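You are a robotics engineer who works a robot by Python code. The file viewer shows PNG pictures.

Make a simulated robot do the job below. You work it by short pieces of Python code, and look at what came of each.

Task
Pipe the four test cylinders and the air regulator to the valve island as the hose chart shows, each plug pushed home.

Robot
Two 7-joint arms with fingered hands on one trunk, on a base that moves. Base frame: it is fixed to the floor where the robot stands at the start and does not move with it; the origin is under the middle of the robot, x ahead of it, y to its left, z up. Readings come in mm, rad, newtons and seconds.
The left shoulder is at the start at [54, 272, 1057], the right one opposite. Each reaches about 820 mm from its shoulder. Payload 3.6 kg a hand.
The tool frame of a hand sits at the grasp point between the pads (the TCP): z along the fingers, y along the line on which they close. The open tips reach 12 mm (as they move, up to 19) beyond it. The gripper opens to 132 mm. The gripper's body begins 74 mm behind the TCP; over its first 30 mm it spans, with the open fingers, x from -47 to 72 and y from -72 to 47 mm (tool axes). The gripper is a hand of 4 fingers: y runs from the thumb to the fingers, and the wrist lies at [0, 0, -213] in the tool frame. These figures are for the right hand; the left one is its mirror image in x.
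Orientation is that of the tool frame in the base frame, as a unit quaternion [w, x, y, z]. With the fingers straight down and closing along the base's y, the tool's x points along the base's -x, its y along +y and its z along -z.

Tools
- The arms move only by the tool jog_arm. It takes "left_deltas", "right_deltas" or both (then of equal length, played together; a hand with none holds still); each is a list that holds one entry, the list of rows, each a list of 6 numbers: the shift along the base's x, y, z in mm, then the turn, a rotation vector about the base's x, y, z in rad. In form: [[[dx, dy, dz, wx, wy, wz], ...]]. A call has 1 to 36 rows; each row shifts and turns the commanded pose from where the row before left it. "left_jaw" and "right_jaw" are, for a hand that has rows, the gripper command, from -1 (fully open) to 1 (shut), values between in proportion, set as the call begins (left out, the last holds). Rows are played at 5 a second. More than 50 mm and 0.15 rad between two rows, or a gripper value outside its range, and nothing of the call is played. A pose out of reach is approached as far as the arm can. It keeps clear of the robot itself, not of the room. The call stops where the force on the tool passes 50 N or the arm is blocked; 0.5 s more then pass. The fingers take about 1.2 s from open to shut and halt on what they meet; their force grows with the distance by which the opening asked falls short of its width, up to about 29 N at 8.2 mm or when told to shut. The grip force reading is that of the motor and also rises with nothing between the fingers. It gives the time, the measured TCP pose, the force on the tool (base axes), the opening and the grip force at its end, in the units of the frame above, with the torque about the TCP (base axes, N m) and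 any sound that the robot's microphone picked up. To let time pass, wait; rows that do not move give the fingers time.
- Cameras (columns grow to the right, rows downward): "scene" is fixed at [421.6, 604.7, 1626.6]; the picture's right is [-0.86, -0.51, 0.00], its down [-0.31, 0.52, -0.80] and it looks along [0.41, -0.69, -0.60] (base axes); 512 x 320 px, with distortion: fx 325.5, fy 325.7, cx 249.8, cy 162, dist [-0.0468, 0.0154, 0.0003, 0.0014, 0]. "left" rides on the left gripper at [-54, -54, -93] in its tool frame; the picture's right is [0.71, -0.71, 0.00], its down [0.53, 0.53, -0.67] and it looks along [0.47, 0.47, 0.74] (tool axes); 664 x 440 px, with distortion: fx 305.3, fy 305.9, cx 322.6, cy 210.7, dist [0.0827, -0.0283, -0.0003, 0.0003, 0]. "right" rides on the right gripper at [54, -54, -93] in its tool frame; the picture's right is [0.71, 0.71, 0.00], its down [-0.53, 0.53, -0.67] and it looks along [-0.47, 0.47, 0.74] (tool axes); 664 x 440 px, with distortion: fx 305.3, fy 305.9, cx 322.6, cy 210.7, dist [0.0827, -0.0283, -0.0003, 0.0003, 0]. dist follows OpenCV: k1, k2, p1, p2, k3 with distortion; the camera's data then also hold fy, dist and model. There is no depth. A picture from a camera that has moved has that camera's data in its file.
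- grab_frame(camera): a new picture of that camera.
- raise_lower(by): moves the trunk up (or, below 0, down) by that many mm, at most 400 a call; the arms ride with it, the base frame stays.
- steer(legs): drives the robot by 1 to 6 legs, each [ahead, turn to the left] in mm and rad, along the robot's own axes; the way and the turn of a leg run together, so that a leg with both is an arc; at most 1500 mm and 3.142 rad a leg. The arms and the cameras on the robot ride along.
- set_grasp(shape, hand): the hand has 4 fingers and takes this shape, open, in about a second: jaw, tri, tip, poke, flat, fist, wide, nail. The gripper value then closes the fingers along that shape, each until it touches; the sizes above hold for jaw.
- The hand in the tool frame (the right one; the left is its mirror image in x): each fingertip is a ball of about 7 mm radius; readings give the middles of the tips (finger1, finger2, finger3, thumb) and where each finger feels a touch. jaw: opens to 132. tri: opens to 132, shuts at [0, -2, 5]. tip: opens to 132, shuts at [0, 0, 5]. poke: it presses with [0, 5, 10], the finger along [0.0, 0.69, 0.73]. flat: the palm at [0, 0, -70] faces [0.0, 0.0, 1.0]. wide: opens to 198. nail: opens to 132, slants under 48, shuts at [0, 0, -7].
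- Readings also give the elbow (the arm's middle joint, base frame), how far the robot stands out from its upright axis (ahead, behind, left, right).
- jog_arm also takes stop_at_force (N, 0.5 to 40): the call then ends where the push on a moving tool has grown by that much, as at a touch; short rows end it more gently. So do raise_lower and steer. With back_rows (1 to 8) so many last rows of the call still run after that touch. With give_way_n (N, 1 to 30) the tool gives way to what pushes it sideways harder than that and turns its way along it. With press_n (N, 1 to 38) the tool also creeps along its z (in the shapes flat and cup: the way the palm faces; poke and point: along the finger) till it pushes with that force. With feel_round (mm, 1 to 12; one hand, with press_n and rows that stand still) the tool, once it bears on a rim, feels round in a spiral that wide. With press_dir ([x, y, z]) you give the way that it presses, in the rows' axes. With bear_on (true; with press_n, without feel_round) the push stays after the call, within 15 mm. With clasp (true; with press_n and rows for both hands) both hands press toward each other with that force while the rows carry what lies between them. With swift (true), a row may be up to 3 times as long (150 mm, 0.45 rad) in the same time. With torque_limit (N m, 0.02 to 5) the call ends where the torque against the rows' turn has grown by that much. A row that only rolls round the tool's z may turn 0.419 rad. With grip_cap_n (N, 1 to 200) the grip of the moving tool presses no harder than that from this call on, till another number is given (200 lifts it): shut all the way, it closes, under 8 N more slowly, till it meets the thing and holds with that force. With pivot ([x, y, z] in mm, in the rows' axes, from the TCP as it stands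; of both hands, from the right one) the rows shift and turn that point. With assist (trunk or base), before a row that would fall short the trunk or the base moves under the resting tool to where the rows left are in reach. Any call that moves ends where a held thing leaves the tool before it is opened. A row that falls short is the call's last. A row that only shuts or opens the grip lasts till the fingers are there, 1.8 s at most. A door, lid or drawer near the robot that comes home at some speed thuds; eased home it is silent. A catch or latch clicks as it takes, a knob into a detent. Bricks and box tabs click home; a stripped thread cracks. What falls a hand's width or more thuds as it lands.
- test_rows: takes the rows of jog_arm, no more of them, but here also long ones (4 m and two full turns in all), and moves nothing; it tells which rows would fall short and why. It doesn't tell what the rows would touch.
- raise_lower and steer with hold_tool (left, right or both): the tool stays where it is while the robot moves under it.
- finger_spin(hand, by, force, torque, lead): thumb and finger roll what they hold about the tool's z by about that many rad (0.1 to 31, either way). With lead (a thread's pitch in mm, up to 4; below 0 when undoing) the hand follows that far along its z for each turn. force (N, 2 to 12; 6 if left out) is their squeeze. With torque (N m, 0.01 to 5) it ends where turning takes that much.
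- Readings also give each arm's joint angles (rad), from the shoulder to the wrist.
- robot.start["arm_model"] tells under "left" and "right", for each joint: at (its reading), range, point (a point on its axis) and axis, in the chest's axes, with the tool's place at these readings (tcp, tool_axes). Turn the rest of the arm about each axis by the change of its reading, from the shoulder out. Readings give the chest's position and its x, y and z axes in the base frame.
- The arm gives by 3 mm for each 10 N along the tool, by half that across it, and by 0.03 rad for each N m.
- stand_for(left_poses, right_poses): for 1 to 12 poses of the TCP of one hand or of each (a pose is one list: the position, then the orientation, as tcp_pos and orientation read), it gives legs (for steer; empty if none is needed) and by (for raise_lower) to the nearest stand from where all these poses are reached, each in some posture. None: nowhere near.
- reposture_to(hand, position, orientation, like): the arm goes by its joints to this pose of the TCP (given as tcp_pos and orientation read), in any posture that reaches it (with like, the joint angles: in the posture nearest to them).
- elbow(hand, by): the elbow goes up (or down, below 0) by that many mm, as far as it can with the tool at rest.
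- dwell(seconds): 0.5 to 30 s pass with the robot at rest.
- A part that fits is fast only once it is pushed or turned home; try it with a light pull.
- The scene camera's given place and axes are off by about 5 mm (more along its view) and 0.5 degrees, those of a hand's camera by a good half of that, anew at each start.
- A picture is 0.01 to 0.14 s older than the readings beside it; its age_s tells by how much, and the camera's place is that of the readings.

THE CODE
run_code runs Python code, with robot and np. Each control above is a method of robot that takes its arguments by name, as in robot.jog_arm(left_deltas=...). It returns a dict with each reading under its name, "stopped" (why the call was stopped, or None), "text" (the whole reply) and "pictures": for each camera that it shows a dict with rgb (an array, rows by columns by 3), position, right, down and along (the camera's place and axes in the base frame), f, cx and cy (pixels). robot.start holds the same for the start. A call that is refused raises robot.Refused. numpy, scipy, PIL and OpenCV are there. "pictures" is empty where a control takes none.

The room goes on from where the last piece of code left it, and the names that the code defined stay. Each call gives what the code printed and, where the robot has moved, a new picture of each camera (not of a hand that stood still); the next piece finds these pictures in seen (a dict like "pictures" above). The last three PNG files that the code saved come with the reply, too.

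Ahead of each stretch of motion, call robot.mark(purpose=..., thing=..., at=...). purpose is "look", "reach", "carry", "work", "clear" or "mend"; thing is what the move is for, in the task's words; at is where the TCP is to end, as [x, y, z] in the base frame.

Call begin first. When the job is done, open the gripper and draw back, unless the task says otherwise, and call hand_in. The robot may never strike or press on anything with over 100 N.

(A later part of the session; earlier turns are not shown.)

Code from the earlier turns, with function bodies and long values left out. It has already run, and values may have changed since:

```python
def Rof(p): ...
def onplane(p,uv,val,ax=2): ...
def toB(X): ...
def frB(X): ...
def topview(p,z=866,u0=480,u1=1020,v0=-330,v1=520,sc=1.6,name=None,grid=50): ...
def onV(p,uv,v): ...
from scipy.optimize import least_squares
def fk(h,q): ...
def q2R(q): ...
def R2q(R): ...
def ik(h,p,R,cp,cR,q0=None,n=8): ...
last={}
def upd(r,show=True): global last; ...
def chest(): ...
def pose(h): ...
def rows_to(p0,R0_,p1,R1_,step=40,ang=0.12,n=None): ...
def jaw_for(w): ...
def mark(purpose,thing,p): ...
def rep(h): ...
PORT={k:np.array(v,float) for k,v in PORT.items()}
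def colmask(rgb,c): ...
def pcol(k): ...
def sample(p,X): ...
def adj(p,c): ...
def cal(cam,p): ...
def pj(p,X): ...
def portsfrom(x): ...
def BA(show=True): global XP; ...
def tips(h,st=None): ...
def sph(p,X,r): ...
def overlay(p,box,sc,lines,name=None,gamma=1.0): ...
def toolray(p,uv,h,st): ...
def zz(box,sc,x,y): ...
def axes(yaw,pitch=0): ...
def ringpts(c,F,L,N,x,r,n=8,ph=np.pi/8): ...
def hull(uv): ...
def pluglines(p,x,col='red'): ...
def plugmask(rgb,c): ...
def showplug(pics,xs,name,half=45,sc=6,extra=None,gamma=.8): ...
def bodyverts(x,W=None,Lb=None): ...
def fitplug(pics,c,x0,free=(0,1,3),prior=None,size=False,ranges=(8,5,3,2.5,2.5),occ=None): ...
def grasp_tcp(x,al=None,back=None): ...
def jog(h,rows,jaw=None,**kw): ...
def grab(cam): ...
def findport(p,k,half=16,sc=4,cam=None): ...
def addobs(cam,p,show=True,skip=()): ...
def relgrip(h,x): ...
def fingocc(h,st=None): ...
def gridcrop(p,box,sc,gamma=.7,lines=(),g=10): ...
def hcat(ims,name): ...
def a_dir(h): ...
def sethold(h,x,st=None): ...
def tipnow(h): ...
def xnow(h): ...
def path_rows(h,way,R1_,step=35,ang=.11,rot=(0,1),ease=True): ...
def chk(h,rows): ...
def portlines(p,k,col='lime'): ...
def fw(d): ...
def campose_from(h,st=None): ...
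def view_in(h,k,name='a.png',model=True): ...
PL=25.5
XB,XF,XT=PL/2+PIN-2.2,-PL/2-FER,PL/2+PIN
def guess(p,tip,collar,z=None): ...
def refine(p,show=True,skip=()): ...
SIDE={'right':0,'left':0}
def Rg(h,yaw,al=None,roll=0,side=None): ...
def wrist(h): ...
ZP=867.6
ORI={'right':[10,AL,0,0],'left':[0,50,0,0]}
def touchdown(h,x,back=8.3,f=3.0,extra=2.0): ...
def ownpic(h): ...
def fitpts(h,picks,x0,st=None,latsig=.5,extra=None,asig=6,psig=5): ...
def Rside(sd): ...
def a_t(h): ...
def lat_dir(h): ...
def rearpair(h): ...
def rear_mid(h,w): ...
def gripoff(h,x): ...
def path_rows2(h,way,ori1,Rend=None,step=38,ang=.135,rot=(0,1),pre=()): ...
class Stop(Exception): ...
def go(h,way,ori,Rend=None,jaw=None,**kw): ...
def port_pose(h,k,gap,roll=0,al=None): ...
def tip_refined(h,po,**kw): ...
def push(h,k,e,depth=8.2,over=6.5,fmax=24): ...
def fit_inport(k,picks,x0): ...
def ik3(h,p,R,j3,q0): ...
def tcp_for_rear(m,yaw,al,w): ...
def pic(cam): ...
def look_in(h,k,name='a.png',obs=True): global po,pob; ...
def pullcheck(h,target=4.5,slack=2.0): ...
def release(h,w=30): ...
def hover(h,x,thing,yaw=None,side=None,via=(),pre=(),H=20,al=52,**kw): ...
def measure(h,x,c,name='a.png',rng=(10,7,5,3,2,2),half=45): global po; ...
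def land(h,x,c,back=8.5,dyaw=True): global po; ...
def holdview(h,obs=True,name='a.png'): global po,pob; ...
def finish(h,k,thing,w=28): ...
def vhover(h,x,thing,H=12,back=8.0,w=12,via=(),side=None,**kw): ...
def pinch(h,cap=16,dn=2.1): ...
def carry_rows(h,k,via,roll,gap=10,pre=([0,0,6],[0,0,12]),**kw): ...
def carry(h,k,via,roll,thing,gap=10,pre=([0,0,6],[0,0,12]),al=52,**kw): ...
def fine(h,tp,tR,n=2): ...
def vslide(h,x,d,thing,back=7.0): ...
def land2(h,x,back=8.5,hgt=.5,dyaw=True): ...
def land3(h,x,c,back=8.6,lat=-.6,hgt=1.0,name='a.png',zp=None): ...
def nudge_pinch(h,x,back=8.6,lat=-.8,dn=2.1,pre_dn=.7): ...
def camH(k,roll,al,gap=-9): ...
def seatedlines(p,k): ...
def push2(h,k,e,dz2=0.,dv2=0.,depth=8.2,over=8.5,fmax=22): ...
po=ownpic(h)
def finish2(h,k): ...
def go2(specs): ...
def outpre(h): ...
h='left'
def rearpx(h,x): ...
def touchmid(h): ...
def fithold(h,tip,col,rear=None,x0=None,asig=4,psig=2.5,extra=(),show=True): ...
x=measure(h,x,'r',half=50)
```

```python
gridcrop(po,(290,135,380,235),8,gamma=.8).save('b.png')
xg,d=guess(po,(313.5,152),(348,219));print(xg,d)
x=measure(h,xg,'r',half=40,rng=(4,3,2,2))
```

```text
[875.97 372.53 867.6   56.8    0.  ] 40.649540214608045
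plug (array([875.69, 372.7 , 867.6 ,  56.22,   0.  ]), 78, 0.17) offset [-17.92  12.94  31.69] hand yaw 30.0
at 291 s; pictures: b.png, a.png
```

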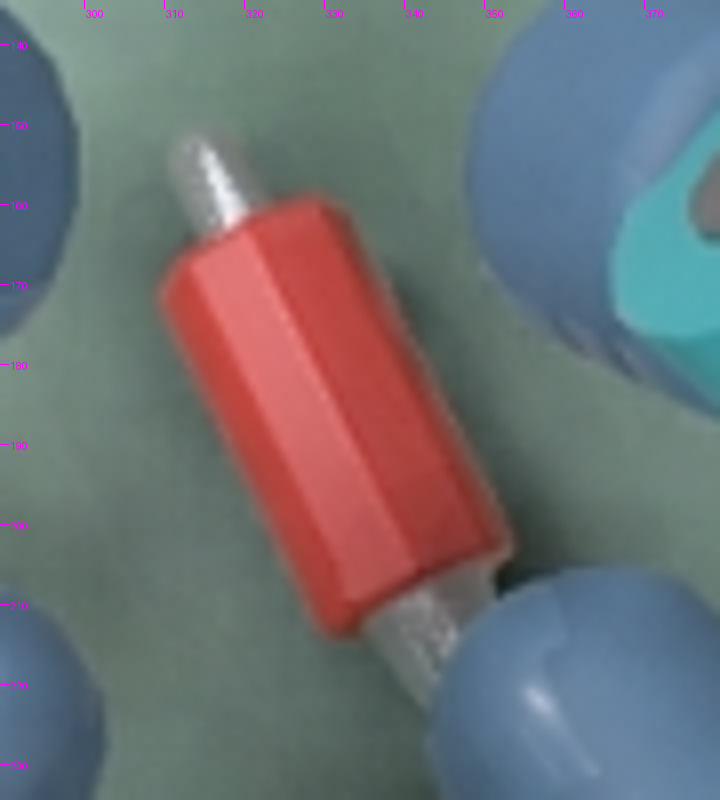

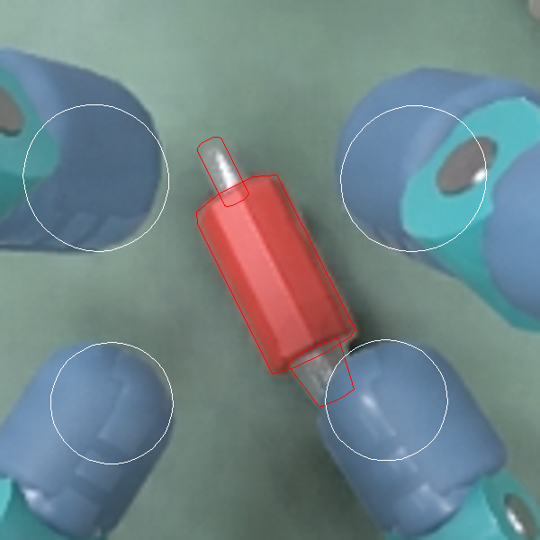

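```python
hover(h,x,'other red hose plug (for port P)',H=13)
x=measure(h,x,'r',half=40,rng=(5,3,2,2))
x=land3(h,x,'r',back=8.6,lat=-1.2,hgt=.5);relgrip(h,x);rearpx(h,x)
```

```text
5 rows
t 292.7 stopped None
left tcp [873.1  368.91 897.2 ] F [0.01 0.73 0.1 ] w 30.8 ff 0.0 q [ 1.21  0.59 -1.43  1.31  0.56 -1.66 -1.88]
err [-0.34 -0.43  1.54] [-0.09  0.12 -0.35]
plug (array([875.91, 372.38, 867.6 ,  55.3 ,   0.  ]), 76, 0.44) offset [-8.86  0.3  15.89] hand yaw 56.2155701158076
t 293.8 stopped None
left tcp [872.78 368.93 882.9 ] F [ 0.12 -0.07 -0.5 ] w 30.5 ff 0.1 q [ 1.19  0.58 -1.44  1.29  0.54 -1.64 -1.87]
   left_touch: [-, -, [25.2, 4.0, 9.0], -]
plug (array([875.8 , 371.44, 867.6 ,  54.87,   0.  ]), 74, 0.24) offset [-8.2   0.98  1.59] hand yaw 56.2155701158076
height -0.16179822583376335
tips rel plug (along,left,up)
 [[  9.    16.47  23.81]
 [ -9.88  17.01   0.6 ]
 [ -8.98 -14.72   0.11]
 [  9.49 -14.43  23.63]]
pinch point px [326.54 220.02]
at 294 s; pictures: scene, left, a.png, b.png
```

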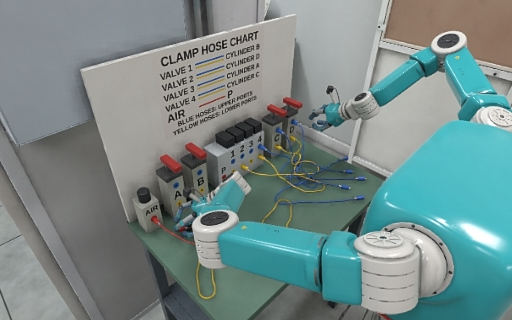

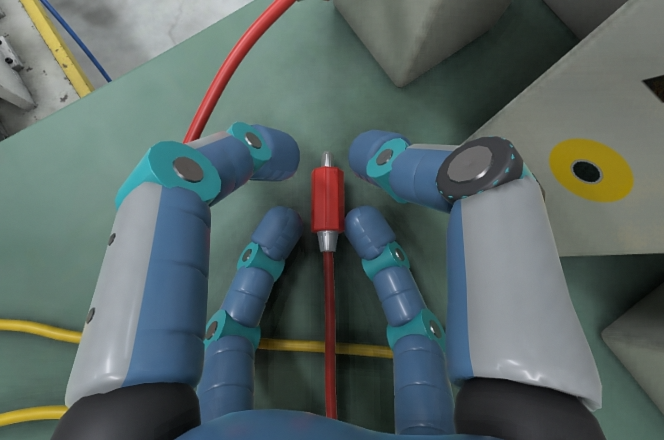

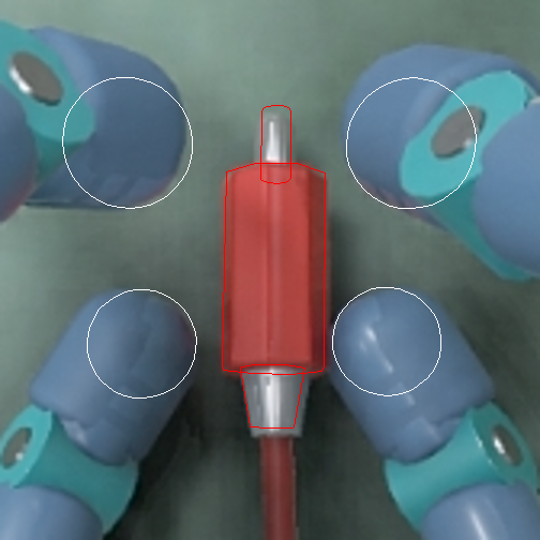

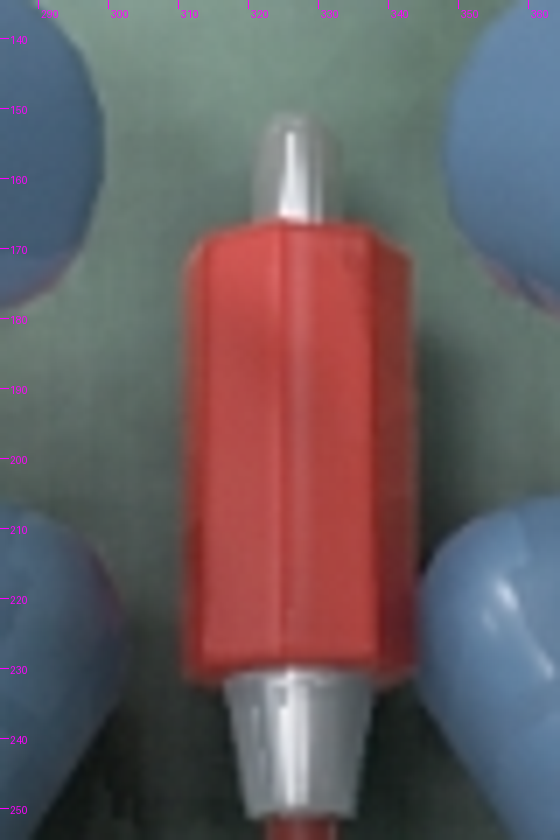

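```python
pinch(h,dn=2.8);holdview(h,obs=False)
```

```text
t 296.8 stopped None
left tcp [872.35 370.57 880.4 ] F [0.16 0.97 0.1 ] w 7.5 ff 15.7 q [ 1.19  0.57 -1.44  1.28  0.54 -1.63 -1.87]
   left_touch: [-, [1.8, 12.3, 3.9], [12.1, 2.3, 3.8], -]
[[-5.8, -0.4, 5.7], [-0.1, 14.0, 4.0], [15.1, -1.1, 3.6], [0.3, -3.5, 3.0]]
at 297 s; pictures: scene, left, a.png
```

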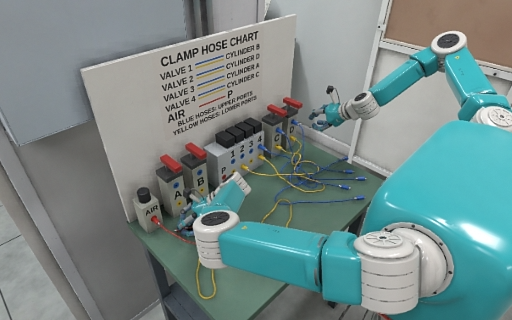

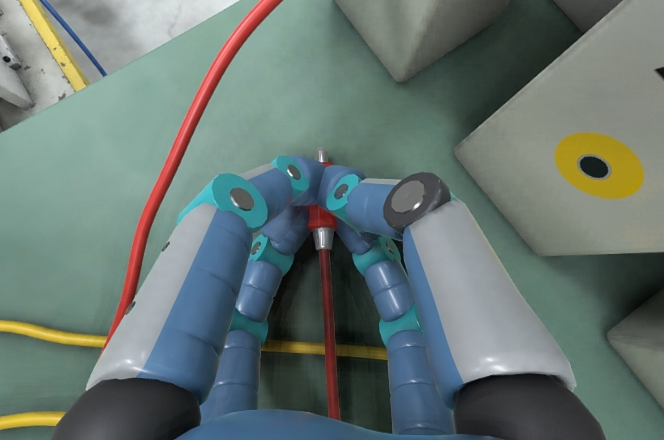

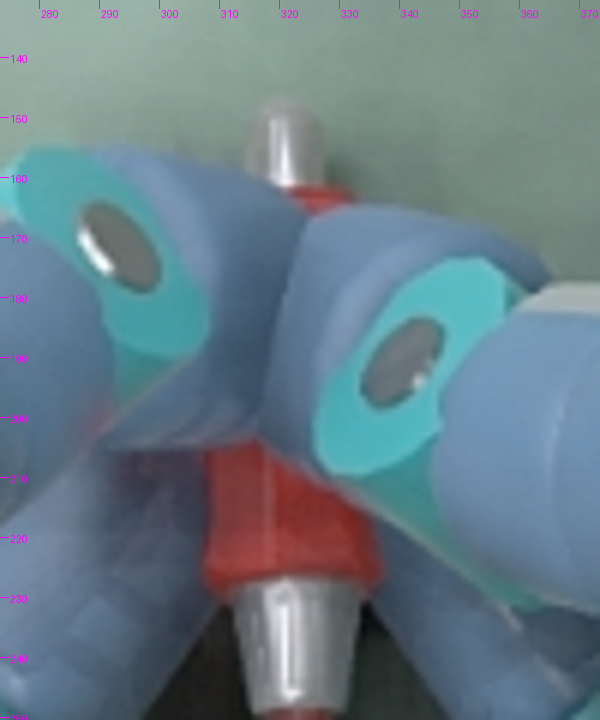

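```python
xh=fithold(h,(321,146.2),(323,249),(322.5,228.5),x0=[874.5,372,869,56.5,0],asig=2.5,psig=1.2)
carry(h,'P',[[856,335,930],[842,230,945]],0,'red hose plug to port P',gap=9,pre=([0,0,6],[-2,-2,10]),rot=(0,.75))
look_in(h,'P',obs=False);e=PORT['P']-tip_refined(h,po);print(e)
```

```text
fit [873.51 373.86 869.82  56.89   1.15] res [ 0.27  0.34  0.28 -0.5 ] touch rel [-6.57 -0.49  0.41]
held tip [-6.49 -4.61 26.41] axis [-0.46 -0.43  0.77]
14 rows
t 300.2 stopped None
left tcp [901.   146.19 923.  ] F [ 0.32 -0.02 -0.6 ] w 7.9 ff 15.8 q [ 1.34  0.49 -1.51  1.45  0.48 -1.11 -2.33]
   left_touch: [-, [2.3, 12.3, 4.3], [11.9, 3.0, 3.6], -]
err [1.82 0.33 1.83] [-0.18  0.08  0.19]
model tip-port [-7.2   0.38  1.79] angles [ 0.19 -0.08] [[-5.8, -0.4, 5.7], [-0.1, 14.0, 4.0], [13.5, 0.8, 4.1], [0.8, -3.1, 3.3]]
refined by ['By', 'P', '1y', '1b'] [-0.14  0.08  0.07] [0.59 0.25 2.58]
[7.37 0.43 0.91]
at 300 s; pictures: scene, left, a.png
```

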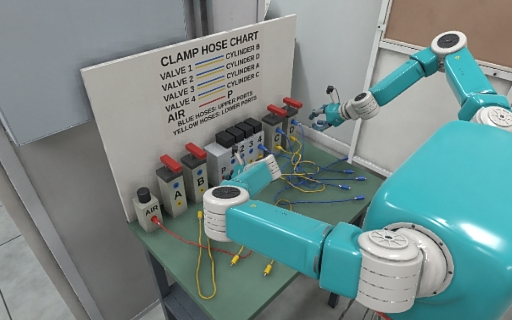

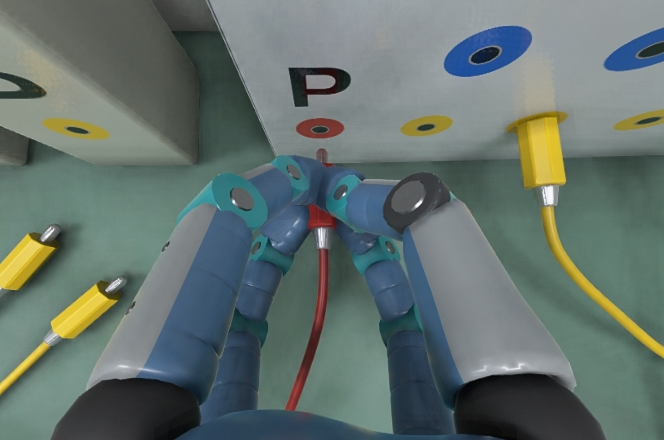

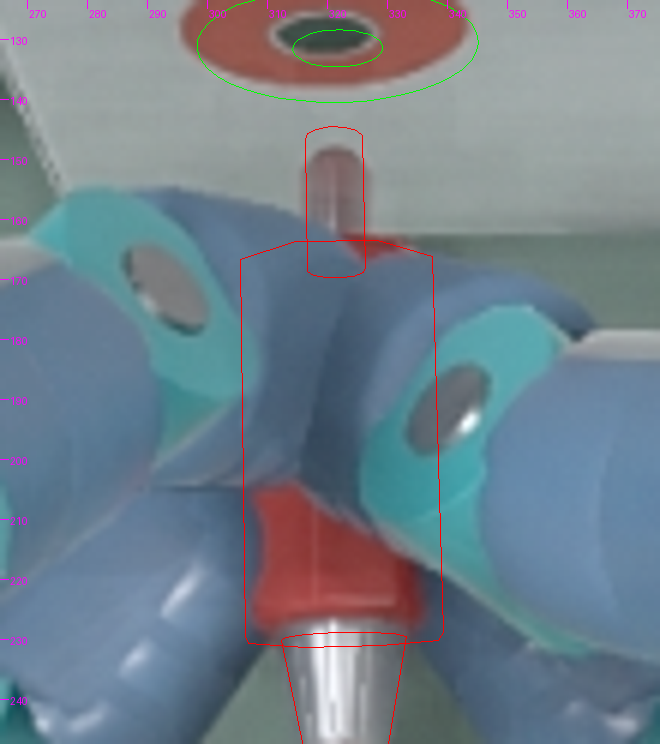

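```python
r=push2(h,'P',np.array([7.7,.45,1.2]),fmax=22)
if 'snap' in r['text']:finish2(h,'P')
look_in(h,'P',obs=False)
```

```text
t 302.4 stopped None
left tcp [918.62 144.15 921.8 ] F [-11.71   1.23   0.6 ] w 8.2 ff 16.1 q [ 1.35  0.46 -1.51  1.34  0.52 -1.05 -2.38]
   left_touch: [-, [2.8, 13.2, 6.8], [9.8, 3.1, 6.2], -]
tip-port [10.37 -1.76  0.47] torque [0.05, 0.14, 0.01] [[-5.8, -0.4, 5.7], [-0.1, 14.0, 4.0], [12.6, -0.3, 2.0], [0.8, -3.1, 3.3]]
model tip-port [10.37 -1.76  0.47] angles [ 0.05 -0.35] [[-5.8, -0.4, 5.7], [-0.1, 14.0, 4.0], [12.6, -0.3, 2.0], [0.8, -3.1, 3.3]]
at 302 s; pictures: scene, left, a.png
```

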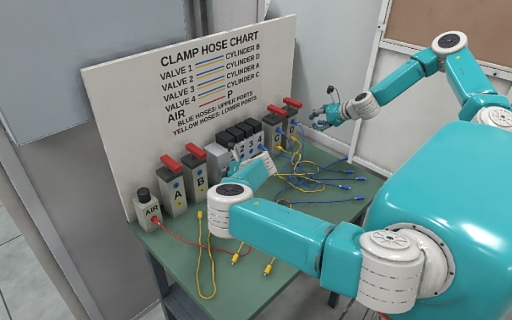

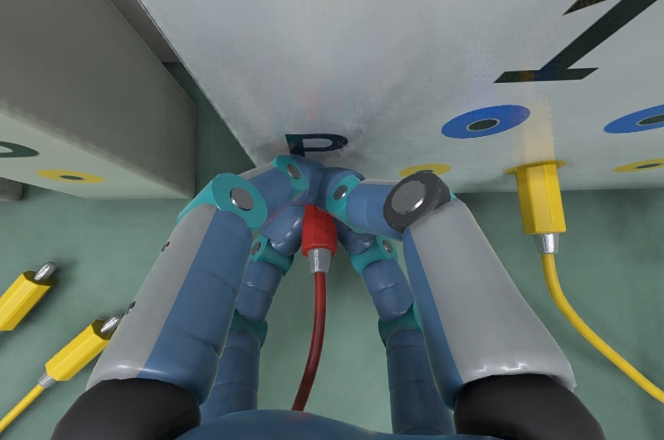

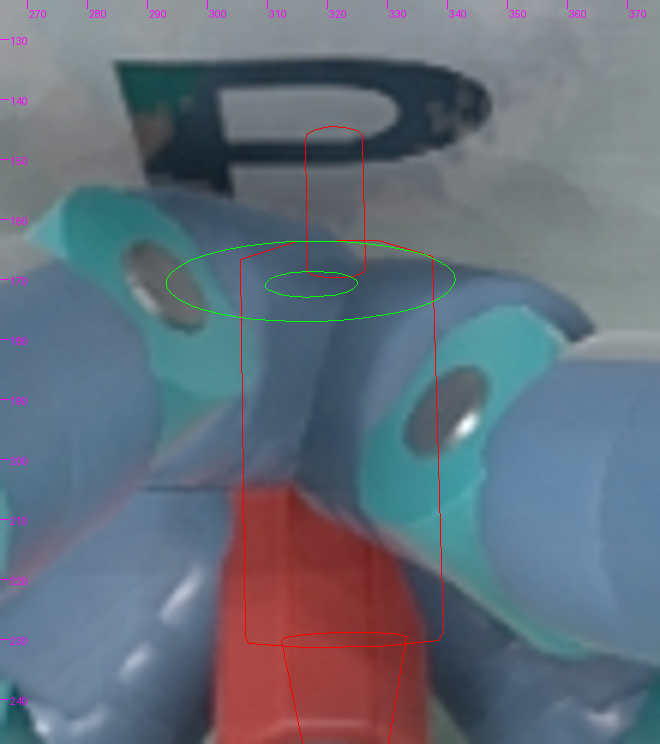

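```python
por=refine(po);print('cam shift',toB(por['position'])-toB(po['position']))
gridcrop(po,(270,150,370,300),7,gamma=.7,lines=portlines(por,'P')).save('a.png')
for nm,px in [('rear',(319.3,250)),('collar end',(319.5,272)),('2y rear',(543,232)),('2y collar end',(548,253))]:
    print(nm,toB(onplane(por,px,910.5))-PORT['2y' if nm[0]=='2' else 'P'])
pr=ownpic('right');ps=pic('scene');c=pj(ps,frB(PORT['P'])).astype(int);gridcrop(ps,(c[0]-15,c[1]-20,c[0]+30,c[1]+15),24,g=5).save('b.png')
```

```text
refined by ['By', '1b'] [ 0.09 -0.    0.14] [-0.01 -0.77  0.19]
cam shift [ 0.79 -0.01 -0.08]
rear [-31.61  -0.22  -0.02]
collar end [-40.19  -0.13  -0.02]
2y rear [-26.04  -0.53  -0.02]
2y collar end [-34.22  -1.31  -0.02]
at 303 s; pictures: a.png, b.png
```

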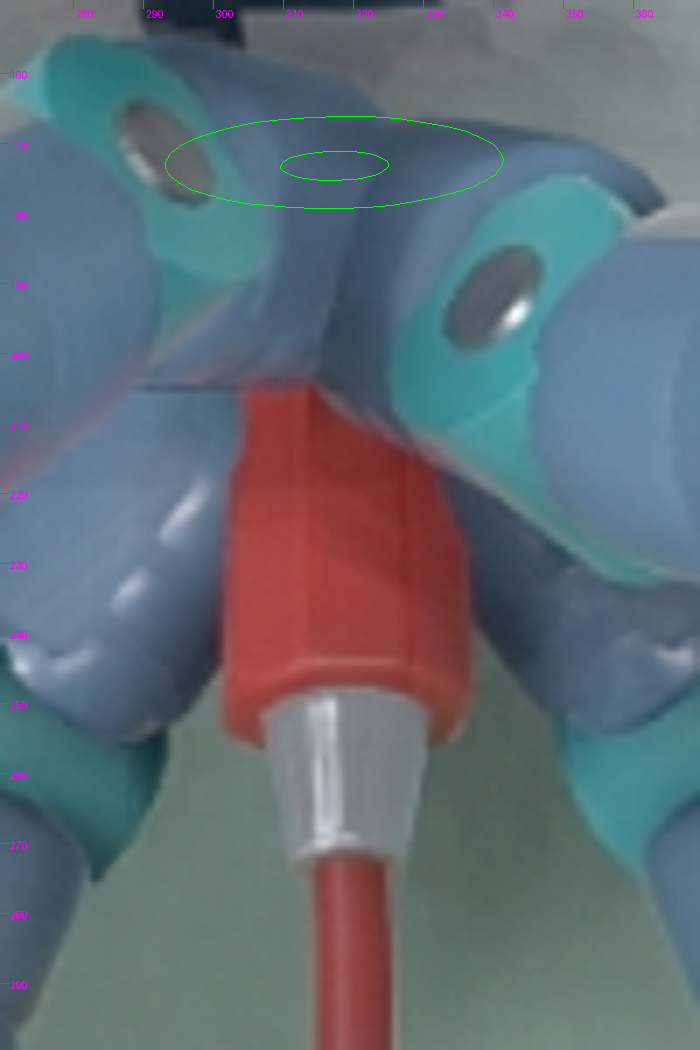

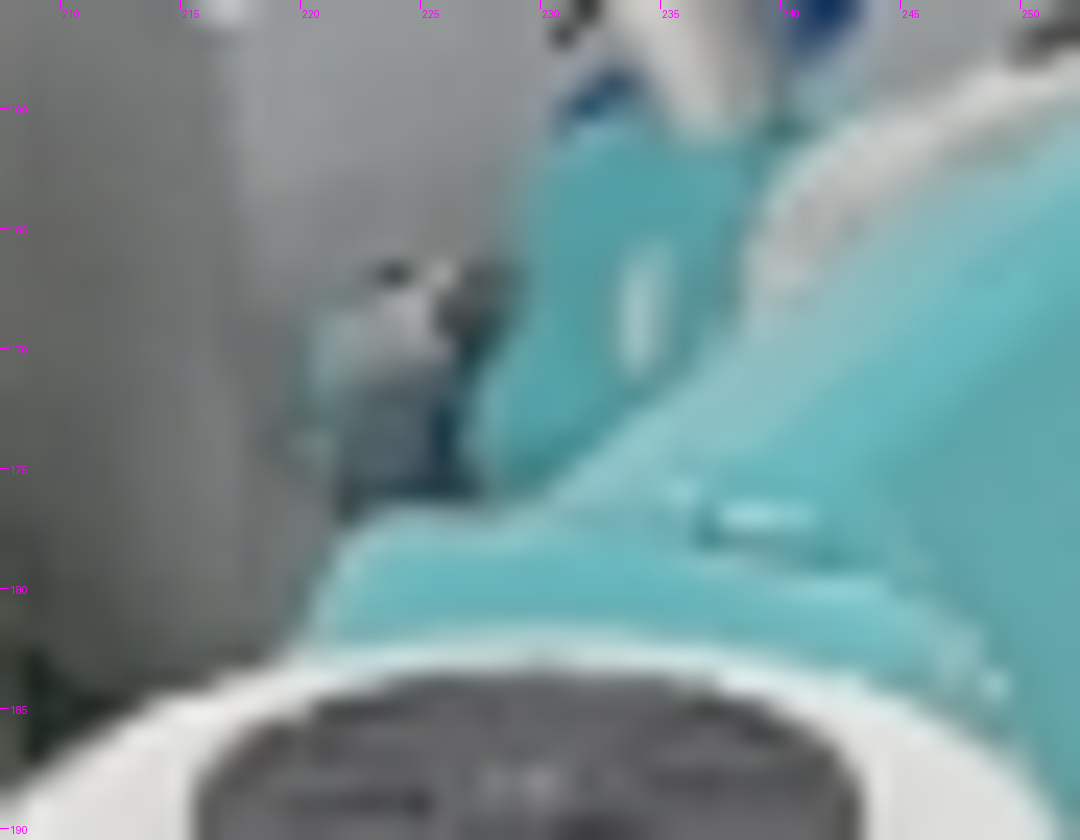

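```python
mark('mend','red hose plug at port P',pose(h)[0]-[14,0,0])
jog(h,[fw([-6,0,1]),fw([-12,0,3]),np.zeros(6)])
po=ownpic(h);por=refine(po);gridcrop(po,(270,120,370,290),7,gamma=.7,lines=portlines(por,'P')).save('a.png');print(last[h+'_fingertips'])
```

```text
t 303.7 stopped None
left tcp [906.03 145.57 924.9 ] F [-0.03  0.1  -0.2 ] w 8.0 ff 16.2 q [ 1.35  0.49 -1.51  1.43  0.49 -1.1  -2.34]
   left_touch: [-, [2.2, 13.6, 5.9], [10.3, 3.7, 4.7], -]
refined by ['By', 'P', '1y', '1b'] [-0.03  0.01 -0.02] [-0.32 -1.39  0.17]
[[-5.8, -0.4, 5.7], [-0.1, 14.0, 4.0], [12.1, -0.3, 2.6], [0.8, -3.1, 3.3]]
at 304 s; pictures: scene, left, a.png
```

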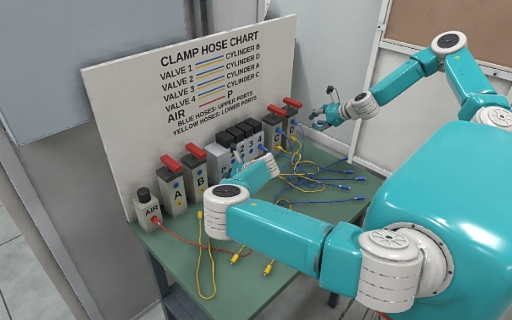

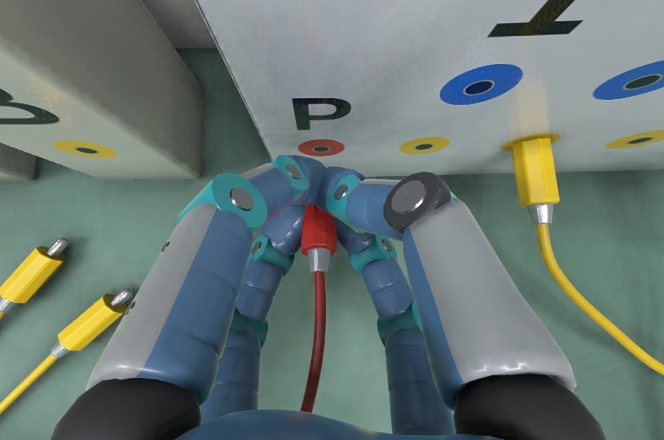

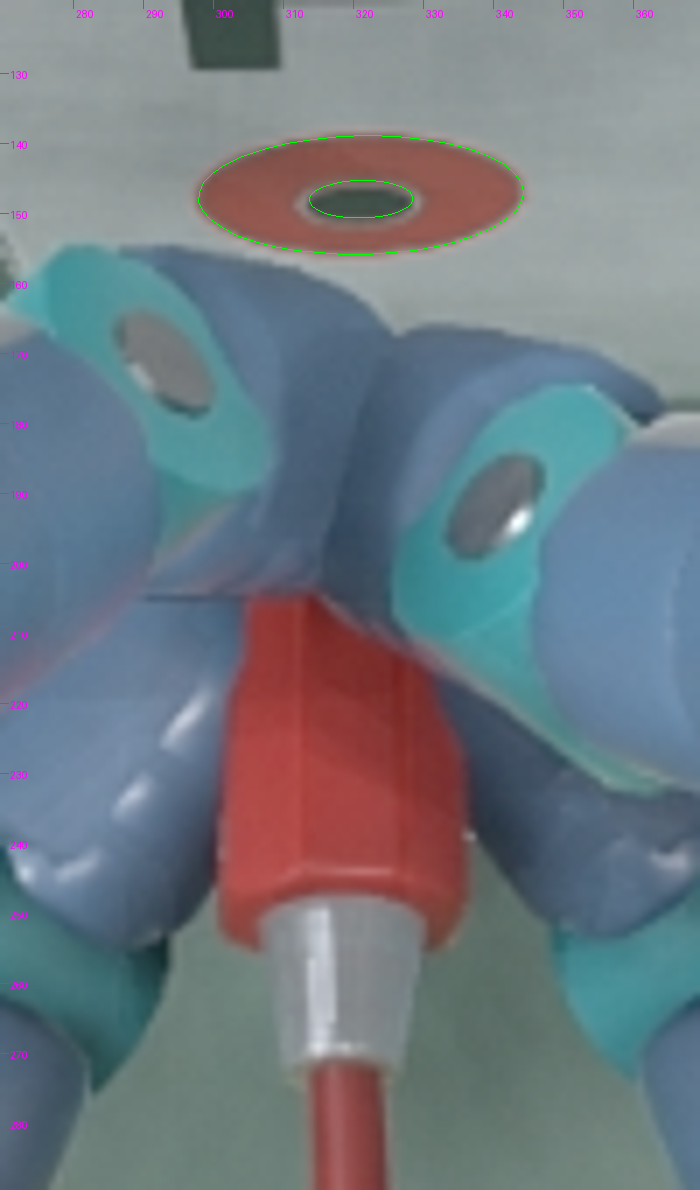

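```python
p,R=pose(h);tgt=np.array([868,147,885.]);mark('mend','red hose plug, lay down to grip anew',tgt)
go(h,[[880,147,912],tgt+[0,0,8]],[0,52,0,90])
r=jog(h,[fw([0,0,-3]),fw([0,0,-2.5]),fw([0,0,-1.5]),fw([0,0,-1])],stop_at_force=4)
jog(h,[np.zeros(6),fw([-2,0,.5]),fw([-2,0,.5]),np.zeros(6)],jaw=jaw_for(30))
po=ownpic(h);gridcrop(po,(270,130,380,290),6,gamma=.8).save('b.png')
```

```text
2 rows
t 304.7 stopped None
left tcp [867.53 147.53 894.1 ] F [ 0.53  0.35 -0.7 ] w 7.6 ff 15.8 q [ 1.28  0.49 -1.55  1.54  0.37 -1.2  -2.21]
   left_touch: [-, [1.8, 13.1, 5.9], [10.3, 3.3, 5.5], -]
err [-0.47  0.53  1.1 ] [0.04 0.19 0.22]
t 306.0 stopped None
left tcp [868.56 147.18 886.1 ] F [-0.01  0.41 -0.2 ] w 7.6 ff 16.0 q [ 1.27  0.48 -1.55  1.52  0.35 -1.19 -2.21]
   left_touch: [-, [2.2, 12.6, 5.6], [9.7, 2.5, 5.3], -]
t 307.8 stopped None
left tcp [864.76 146.69 888.1 ] F [-0.5  -0.44 -0.1 ] w 31.2 ff 0.1 q [ 1.27  0.48 -1.55  1.54  0.35 -1.2  -2.2 ]
at 308 s; pictures: scene, left, b.png
```

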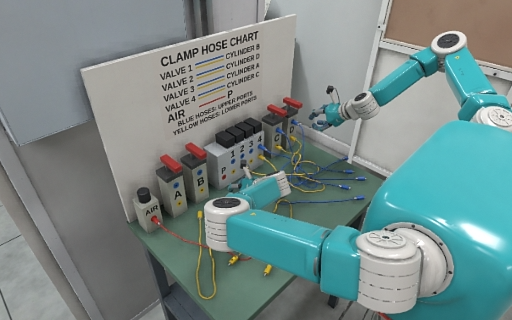

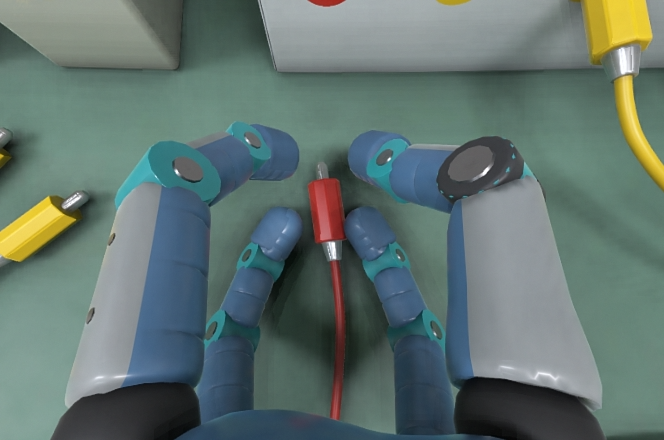

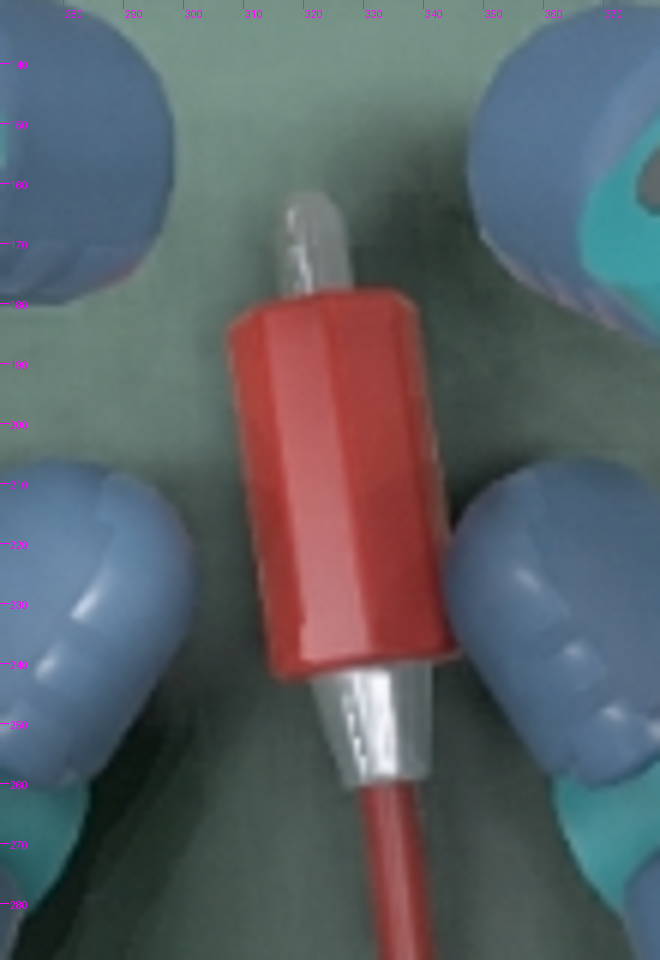

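```python
xg,d=guess(po,(320,161),(334,260.3));print(xg,d)
x=measure(h,xg,'r',half=40,rng=(4,3,2,2))
x=land3(h,x,'r',back=8.8,lat=-1.1,hgt=.3);relgrip(h,x);rearpx(h,x)
```

```text
[864.56 145.38 867.6    8.05   0.  ] 44.55259553096604
plug (array([864.94, 145.85, 867.6 ,   6.67,   0.  ]), 79, 0.37) offset [-4.48  1.36  6.8 ] hand yaw 0
t 308.6 stopped None
left tcp [860.46 148.44 883.5 ] F [-0.68 -1.32  0.6 ] w 31.1 ff 0.0 q [ 1.26  0.42 -1.54  1.5   0.36 -1.31 -2.14]
   left_touch: [-, -, [26.3, 4.1, 8.5], -]
plug (array([865.8 , 148.04, 867.6 ,   6.14,   0.  ]), 85, 0.2) offset [-9.64  0.99  2.18] hand yaw 6.449298196218649
height 0.2575591903442955
tips rel plug (along,left,up)
 [[  7.48  16.34  24.38]
 [-11.2   16.47   0.48]
 [-10.3  -14.99   0.87]
 [  9.34 -14.91  25.36]]
pinch point px [326.59 216.84]
at 309 s; pictures: scene, left, a.png, b.png
```

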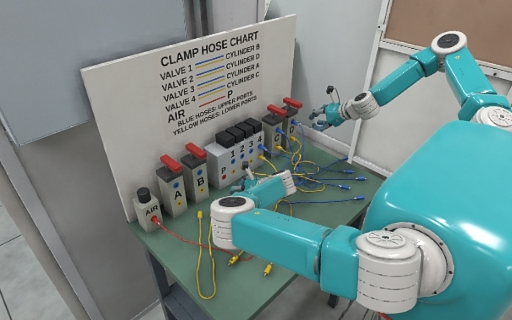

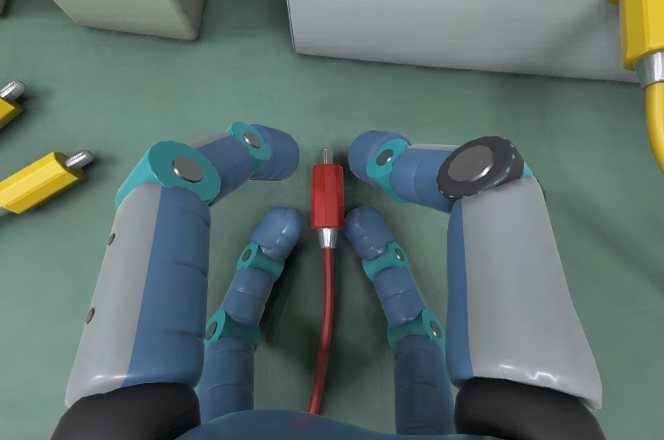

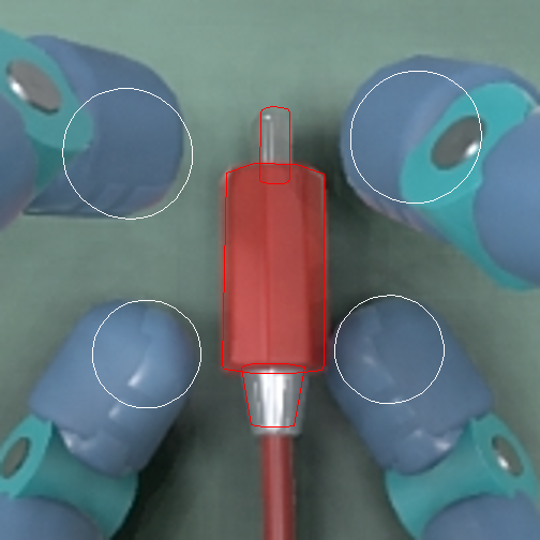

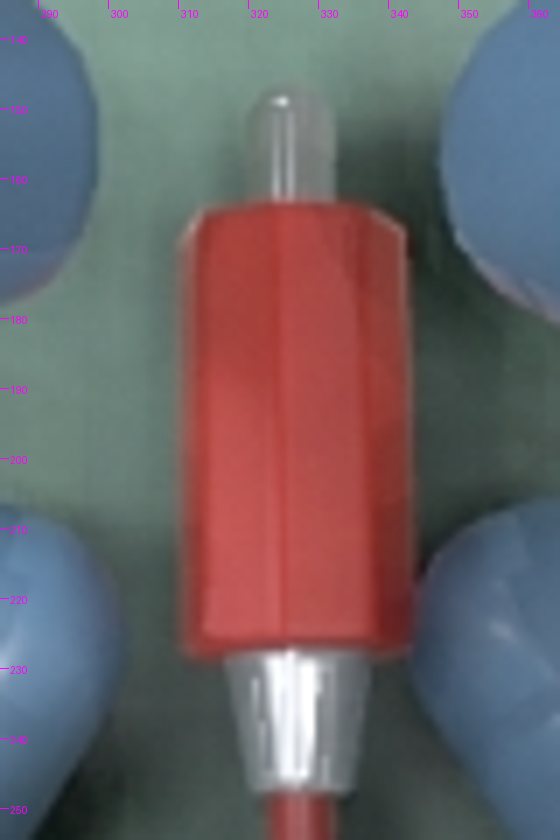

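```python
F,L,N=axes(x[3])
for nm,px in[('tip',(326,146.4)),('front',(326,163.3)),('rear',(327,228)),('collar',(327,248))]:
    print(nm,(toB(onplane(po,px,ZP))-x[:3])@np.stack([F,L,N],1))
fs=fitplug([po],'r',x,free=(0,1,3),size=True,ranges=(2,2));print(fs)
po_flat=po;x_flat=x.copy();st_flat=dict(last)
r=jog(h,[fw([0,0,-.95]+.25*F)]*3+[np.zeros(6)]*5,jaw=1,grip_cap_n=16);print(last[h+'_fingertips'])
po=ownpic(h)
hcat([gridcrop(po_flat,(300,138,350,258),8,gamma=.8,g=5),gridcrop(po,(300,138,350,258),8,gamma=.8,g=5)],'a.png')
```

```text
tip [22.73  0.56  0.  ]
front [15.04  0.48  0.  ]
rear [-13.23  -0.21   0.  ]
collar [-21.54  -0.29   0.  ]
W,L [13.32 25.43]
(array([865.78, 147.96, 867.6 ,   6.91,   0.  ]), 99, 0.15)
t 315.5 stopped None
left tcp [860.69 147.57 881.2 ] F [ 0.32 -0.43  1.2 ] w 8.1 ff 15.9 q [ 1.26  0.42 -1.55  1.49  0.35 -1.3  -2.14]
   left_touch: [-, [3.1, 12.4, 3.6], [13.5, 3.5, 4.5], -]
[[-4.0, 0.7, 4.4], [0.3, 13.8, 3.2], [15.4, 0.0, 2.3], [0.7, -6.0, 3.6]]
at 316 s; pictures: scene, left, a.png
```

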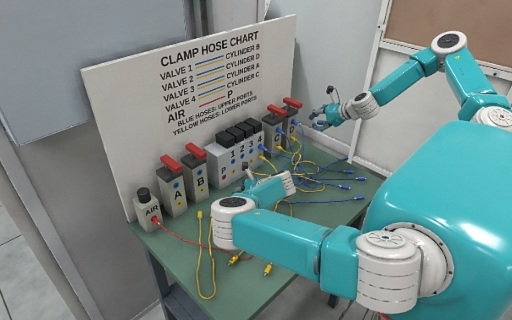

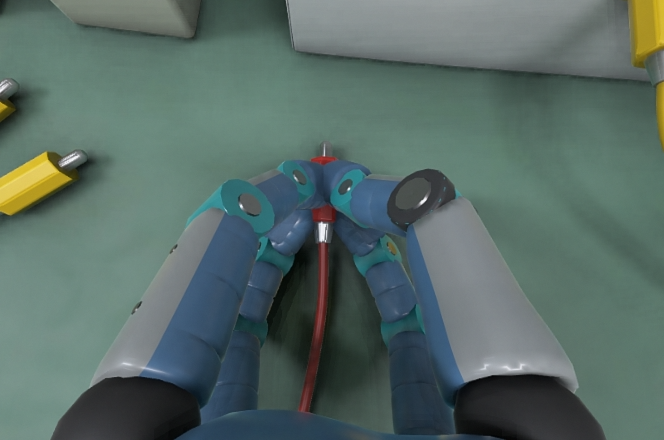

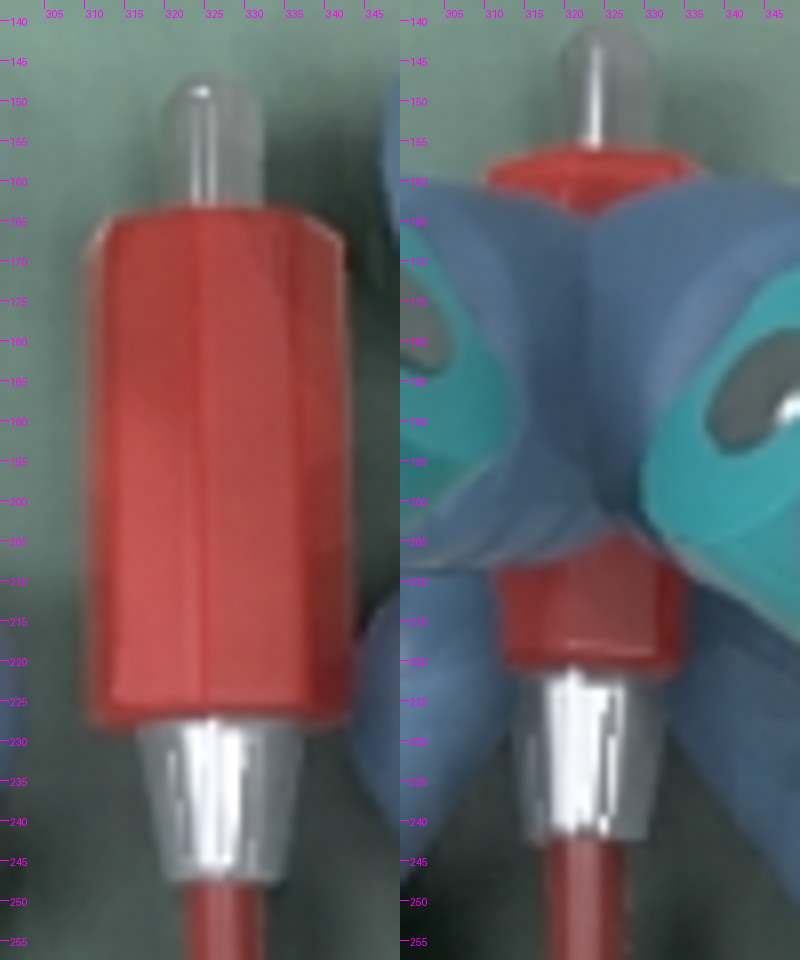

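```python
PK={'left':(22.7,-21.5),'right':(22.25,-20.6)}
def fithold(h,tip,col,x0=None,asig=4,psig=1.5,extra=(),tsig=1.0):
    x0=xnow(h) if x0 is None else np.array(x0,float);p,R=pose(h);tm=touchmid(h);Pt=p+R@tm
    picks=[(po,PK[h][0],tip,.5),(po,PK[h][1],col,.5)]+list(extra)
    def f(x):
        F,L,N=axes(x[3],x[4]);r=[]
        for pp,a,uv,sg in picks:r+=list((pj(pp,frB(x[:3]+a*F))-uv)/sg)
        d=Pt-x[:3];up=R@a_t(h);up=up-F*(up@F);up/=np.linalg.norm(up)
        r.append((d@up-TOFF.get(h,1.0))/tsig)
        return np.r_[r,(x[3:]-x0[3:])/asig,(x[:3]-x0[:3])/psig]
    r=least_squares(f,x0);xh=r.x;F,L,N=axes(xh[3],xh[4])
    print('fit',xh,'res',r.fun[:4],'touch rel',(Pt-xh[:3])@np.stack([F,L,N],1))
    sethold(h,xh);return xh
TOFF={'left':1.5,'right':0.}
xh=fithold(h,(325.3,140.4),(322.6,242.5),x0=[867.5,147.8,868.2,6,0],asig=3,psig=1.0,tsig=2)
def carry(h,k,via,roll,thing,gap=8,pre=([0,0,6],[0,0,12]),al=52,**kw):
    tp,tR=port_pose(h,k,gap,roll=roll,al=al);mark('carry',thing,tp)
    ori=[0,al,roll,SIDE[h]];rows=path_rows2(h,list(via)+[tp-[24,0,-1],tp],ori,tR,pre=pre,**kw)+[np.zeros(6)]
    assert chk(h,rows);r=jog(h,rows)
    if r['stopped']:raise Stop(r['stopped'])
    ORI[h]=ori;print('err',pose(h)[0]-tp);return r
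def aimview(h,k,name='a.png'):
    global po,por
    po=ownpic(h);por=refine(po);print('cam shift',toB(por['position'])-toB(po['position']))
    x=xnow(h);F=axes(x[3],x[4])[0];t=pj(po,frB(x[:3]+PK[h][0]*F));c=pj(po,frB(x[:3]+PK[h][1]*F));print('expected tip px',t,'collar px',c,last[h+'_fingertips'])
    cx=int(t[0]);cross=lambda q:[(np.array([q+[-1.5,0],q+[1.5,0]]),'lime'),(np.array([q+[0,-1.5],q+[0,1.5]]),'lime')]
    hcat([gridcrop(po,(cx-28,int(t[1])-32,cx+28,int(t[1])+30),12,gamma=.8,g=5,lines=portlines(por,k)+cross(t)),gridcrop(po,(cx-28,int(c[1])-42,cx+28,int(c[1])+20),12,gamma=.8,g=5,lines=cross(c))],name)
carry(h,'P',[],0,'red hose plug to port P',gap=7,pre=([0,0,6],[0,0,10]),rot=(0,.8))
aimview(h,'P')
```

```text
fit [867.84 148.58 868.     5.18  -1.2 ] res [ 0.06 -0.13  0.1   0.2 ] touch rel [-11.09  -0.64   1.4 ]
held tip [-4.83 -5.48 31.64] axis [-0.4  -0.44  0.8 ]
t 317.1 stopped None
left tcp [896.75 146.61 922.2 ] F [-0.37  0.21 -0.8 ] w 8.1 ff 16.1 q [ 1.33  0.48 -1.51  1.47  0.41 -1.17 -2.26]
   left_touch: [-, [2.8, 12.2, 3.7], [13.1, 2.5, 3.5], -]
err [-0.13  0.25 -1.37]
refined by ['By', 'P', '1y', '1b'] [ 0.04 -0.04  0.04] [ 0.07 -0.7  -0.19]
cam shift [ 0.65 -0.05  0.32]
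expected tip px [325.33 140.34] collar px [322.65 242.6 ] [[-4.0, 0.7, 4.4], [0.3, 13.8, 3.2], [15.4, 0.0, 2.3], [0.7, -6.0, 3.6]]
at 317 s; pictures: scene, left, a.png
```

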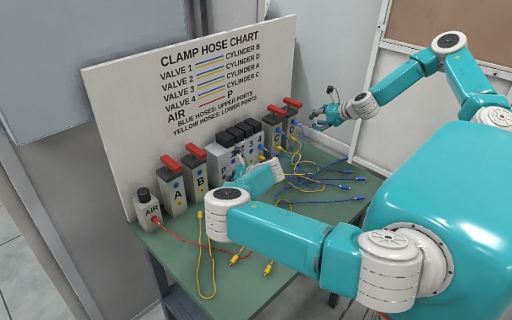

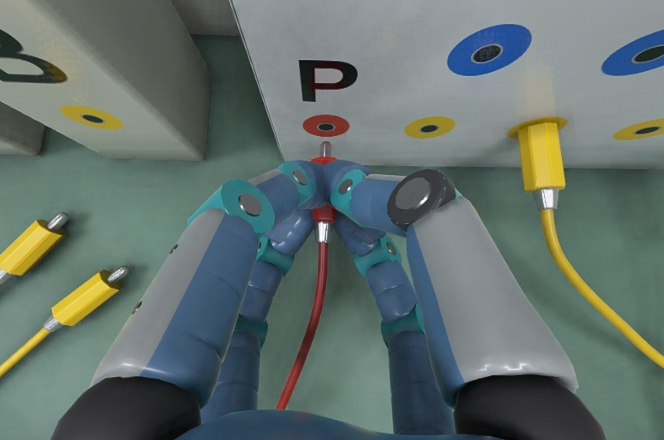

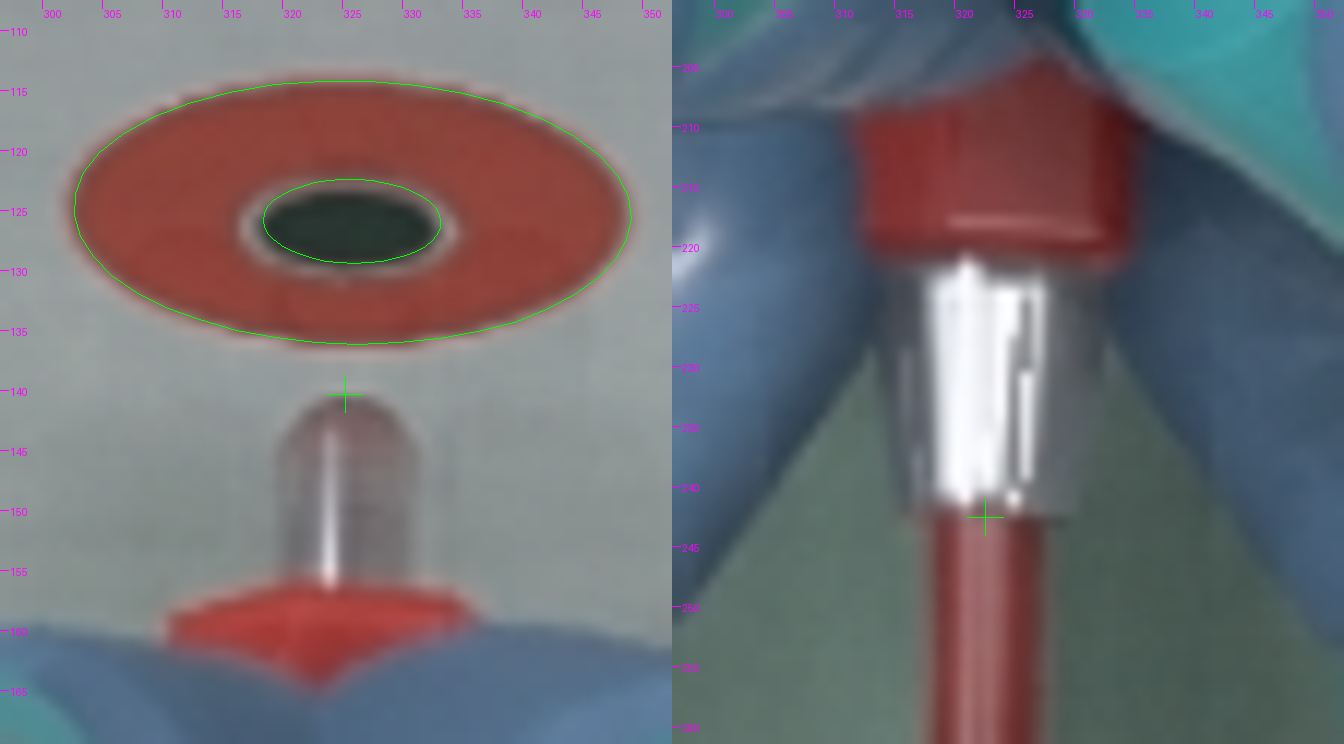

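```python
def enter(h,k,e,d1=3.0):
    mark('work','plug into port '+k,pose(h)[0]+[e[0]+8.5,e[1],e[2]])
    a=max(e[0]-3.0,.5);rest=e[0]-a+d1;n=int(np.ceil(rest/1.6))
    r=jog(h,[fw([a,e[1],e[2]])]+[fw([rest/n,0,0])]*n,stop_at_force=4.5)
    print('tip-port',tipnow(h)[0]-PORT[k]);return r
def home(h,k,dist=13.5,dz=0,dv=0,fmax=20):
    n=int(np.ceil(dist/2.7));r=jog(h,[fw([dist/n,dv/n,dz/n])]*n,stop_at_force=fmax)
    print('tip-port',tipnow(h)[0]-PORT[k],last[h+'_fingertips']);return r
def insert(h,k,e,dz=0,dv=0):
    r=enter(h,k,e);f=toB(last[h+'_wrist_force'])[0]
    if r['stopped'] or f<-3.5:
        print('RESISTANCE at entry',f);aimview(h,k);return False
    r=home(h,k,dz=dz,dv=dv)
    if 'snap' in r['text']:finish2(h,k);return True
    aimview(h,k);return False
e=PORT['P']-tip_refined(h,po);print(e)
print(insert(h,'P',e))
```

```text
refined by ['By', 'P', '1y', '1b'] [ 0.04 -0.04  0.04] [ 0.07 -0.7  -0.19]
[ 6.46 -0.08  1.16]
t 318.5 stopped None
left tcp [905.53 146.67 923.6 ] F [-2.8   0.81  0.7 ] w 8.1 ff 16.0 q [ 1.33  0.47 -1.51  1.42  0.43 -1.15 -2.28]
   left_touch: [-, [2.7, 12.2, 5.0], [12.8, 2.8, 3.9], -]
tip-port [ 1.57  0.21 -0.17]
t 320.0 stopped None
left tcp [914.63 146.3  923.2 ] F [-12.22   3.16   0.9 ] w 8.1 ff 16.1 q [ 1.34  0.45 -1.51  1.36  0.45 -1.11 -2.31]
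   left_touch: [-, [3.0, 13.4, 5.5], [13.1, 2.4, 4.7], -]
   heard: snap
tip-port [10.6  -0.14 -0.72] [[-4.0, 0.7, 4.4], [0.7, 15.3, 2.8], [15.4, 0.0, 2.3], [0.7, -6.0, 3.6]]
t 321.1 stopped None
left tcp [911.92 146.41 924.  ] F [ 2.94 -0.56 -0.4 ] w 8.2 ff 16.2 q [ 1.34  0.46 -1.51  1.4   0.43 -1.13 -2.29]
   left_touch: [-, [3.3, 12.7, 4.7], [13.3, 3.1, 5.4], -]
PULL 2.9434880452686945 moved [-2.72  0.1   0.8 ]
True
at 321 s; pictures: scene, left
```

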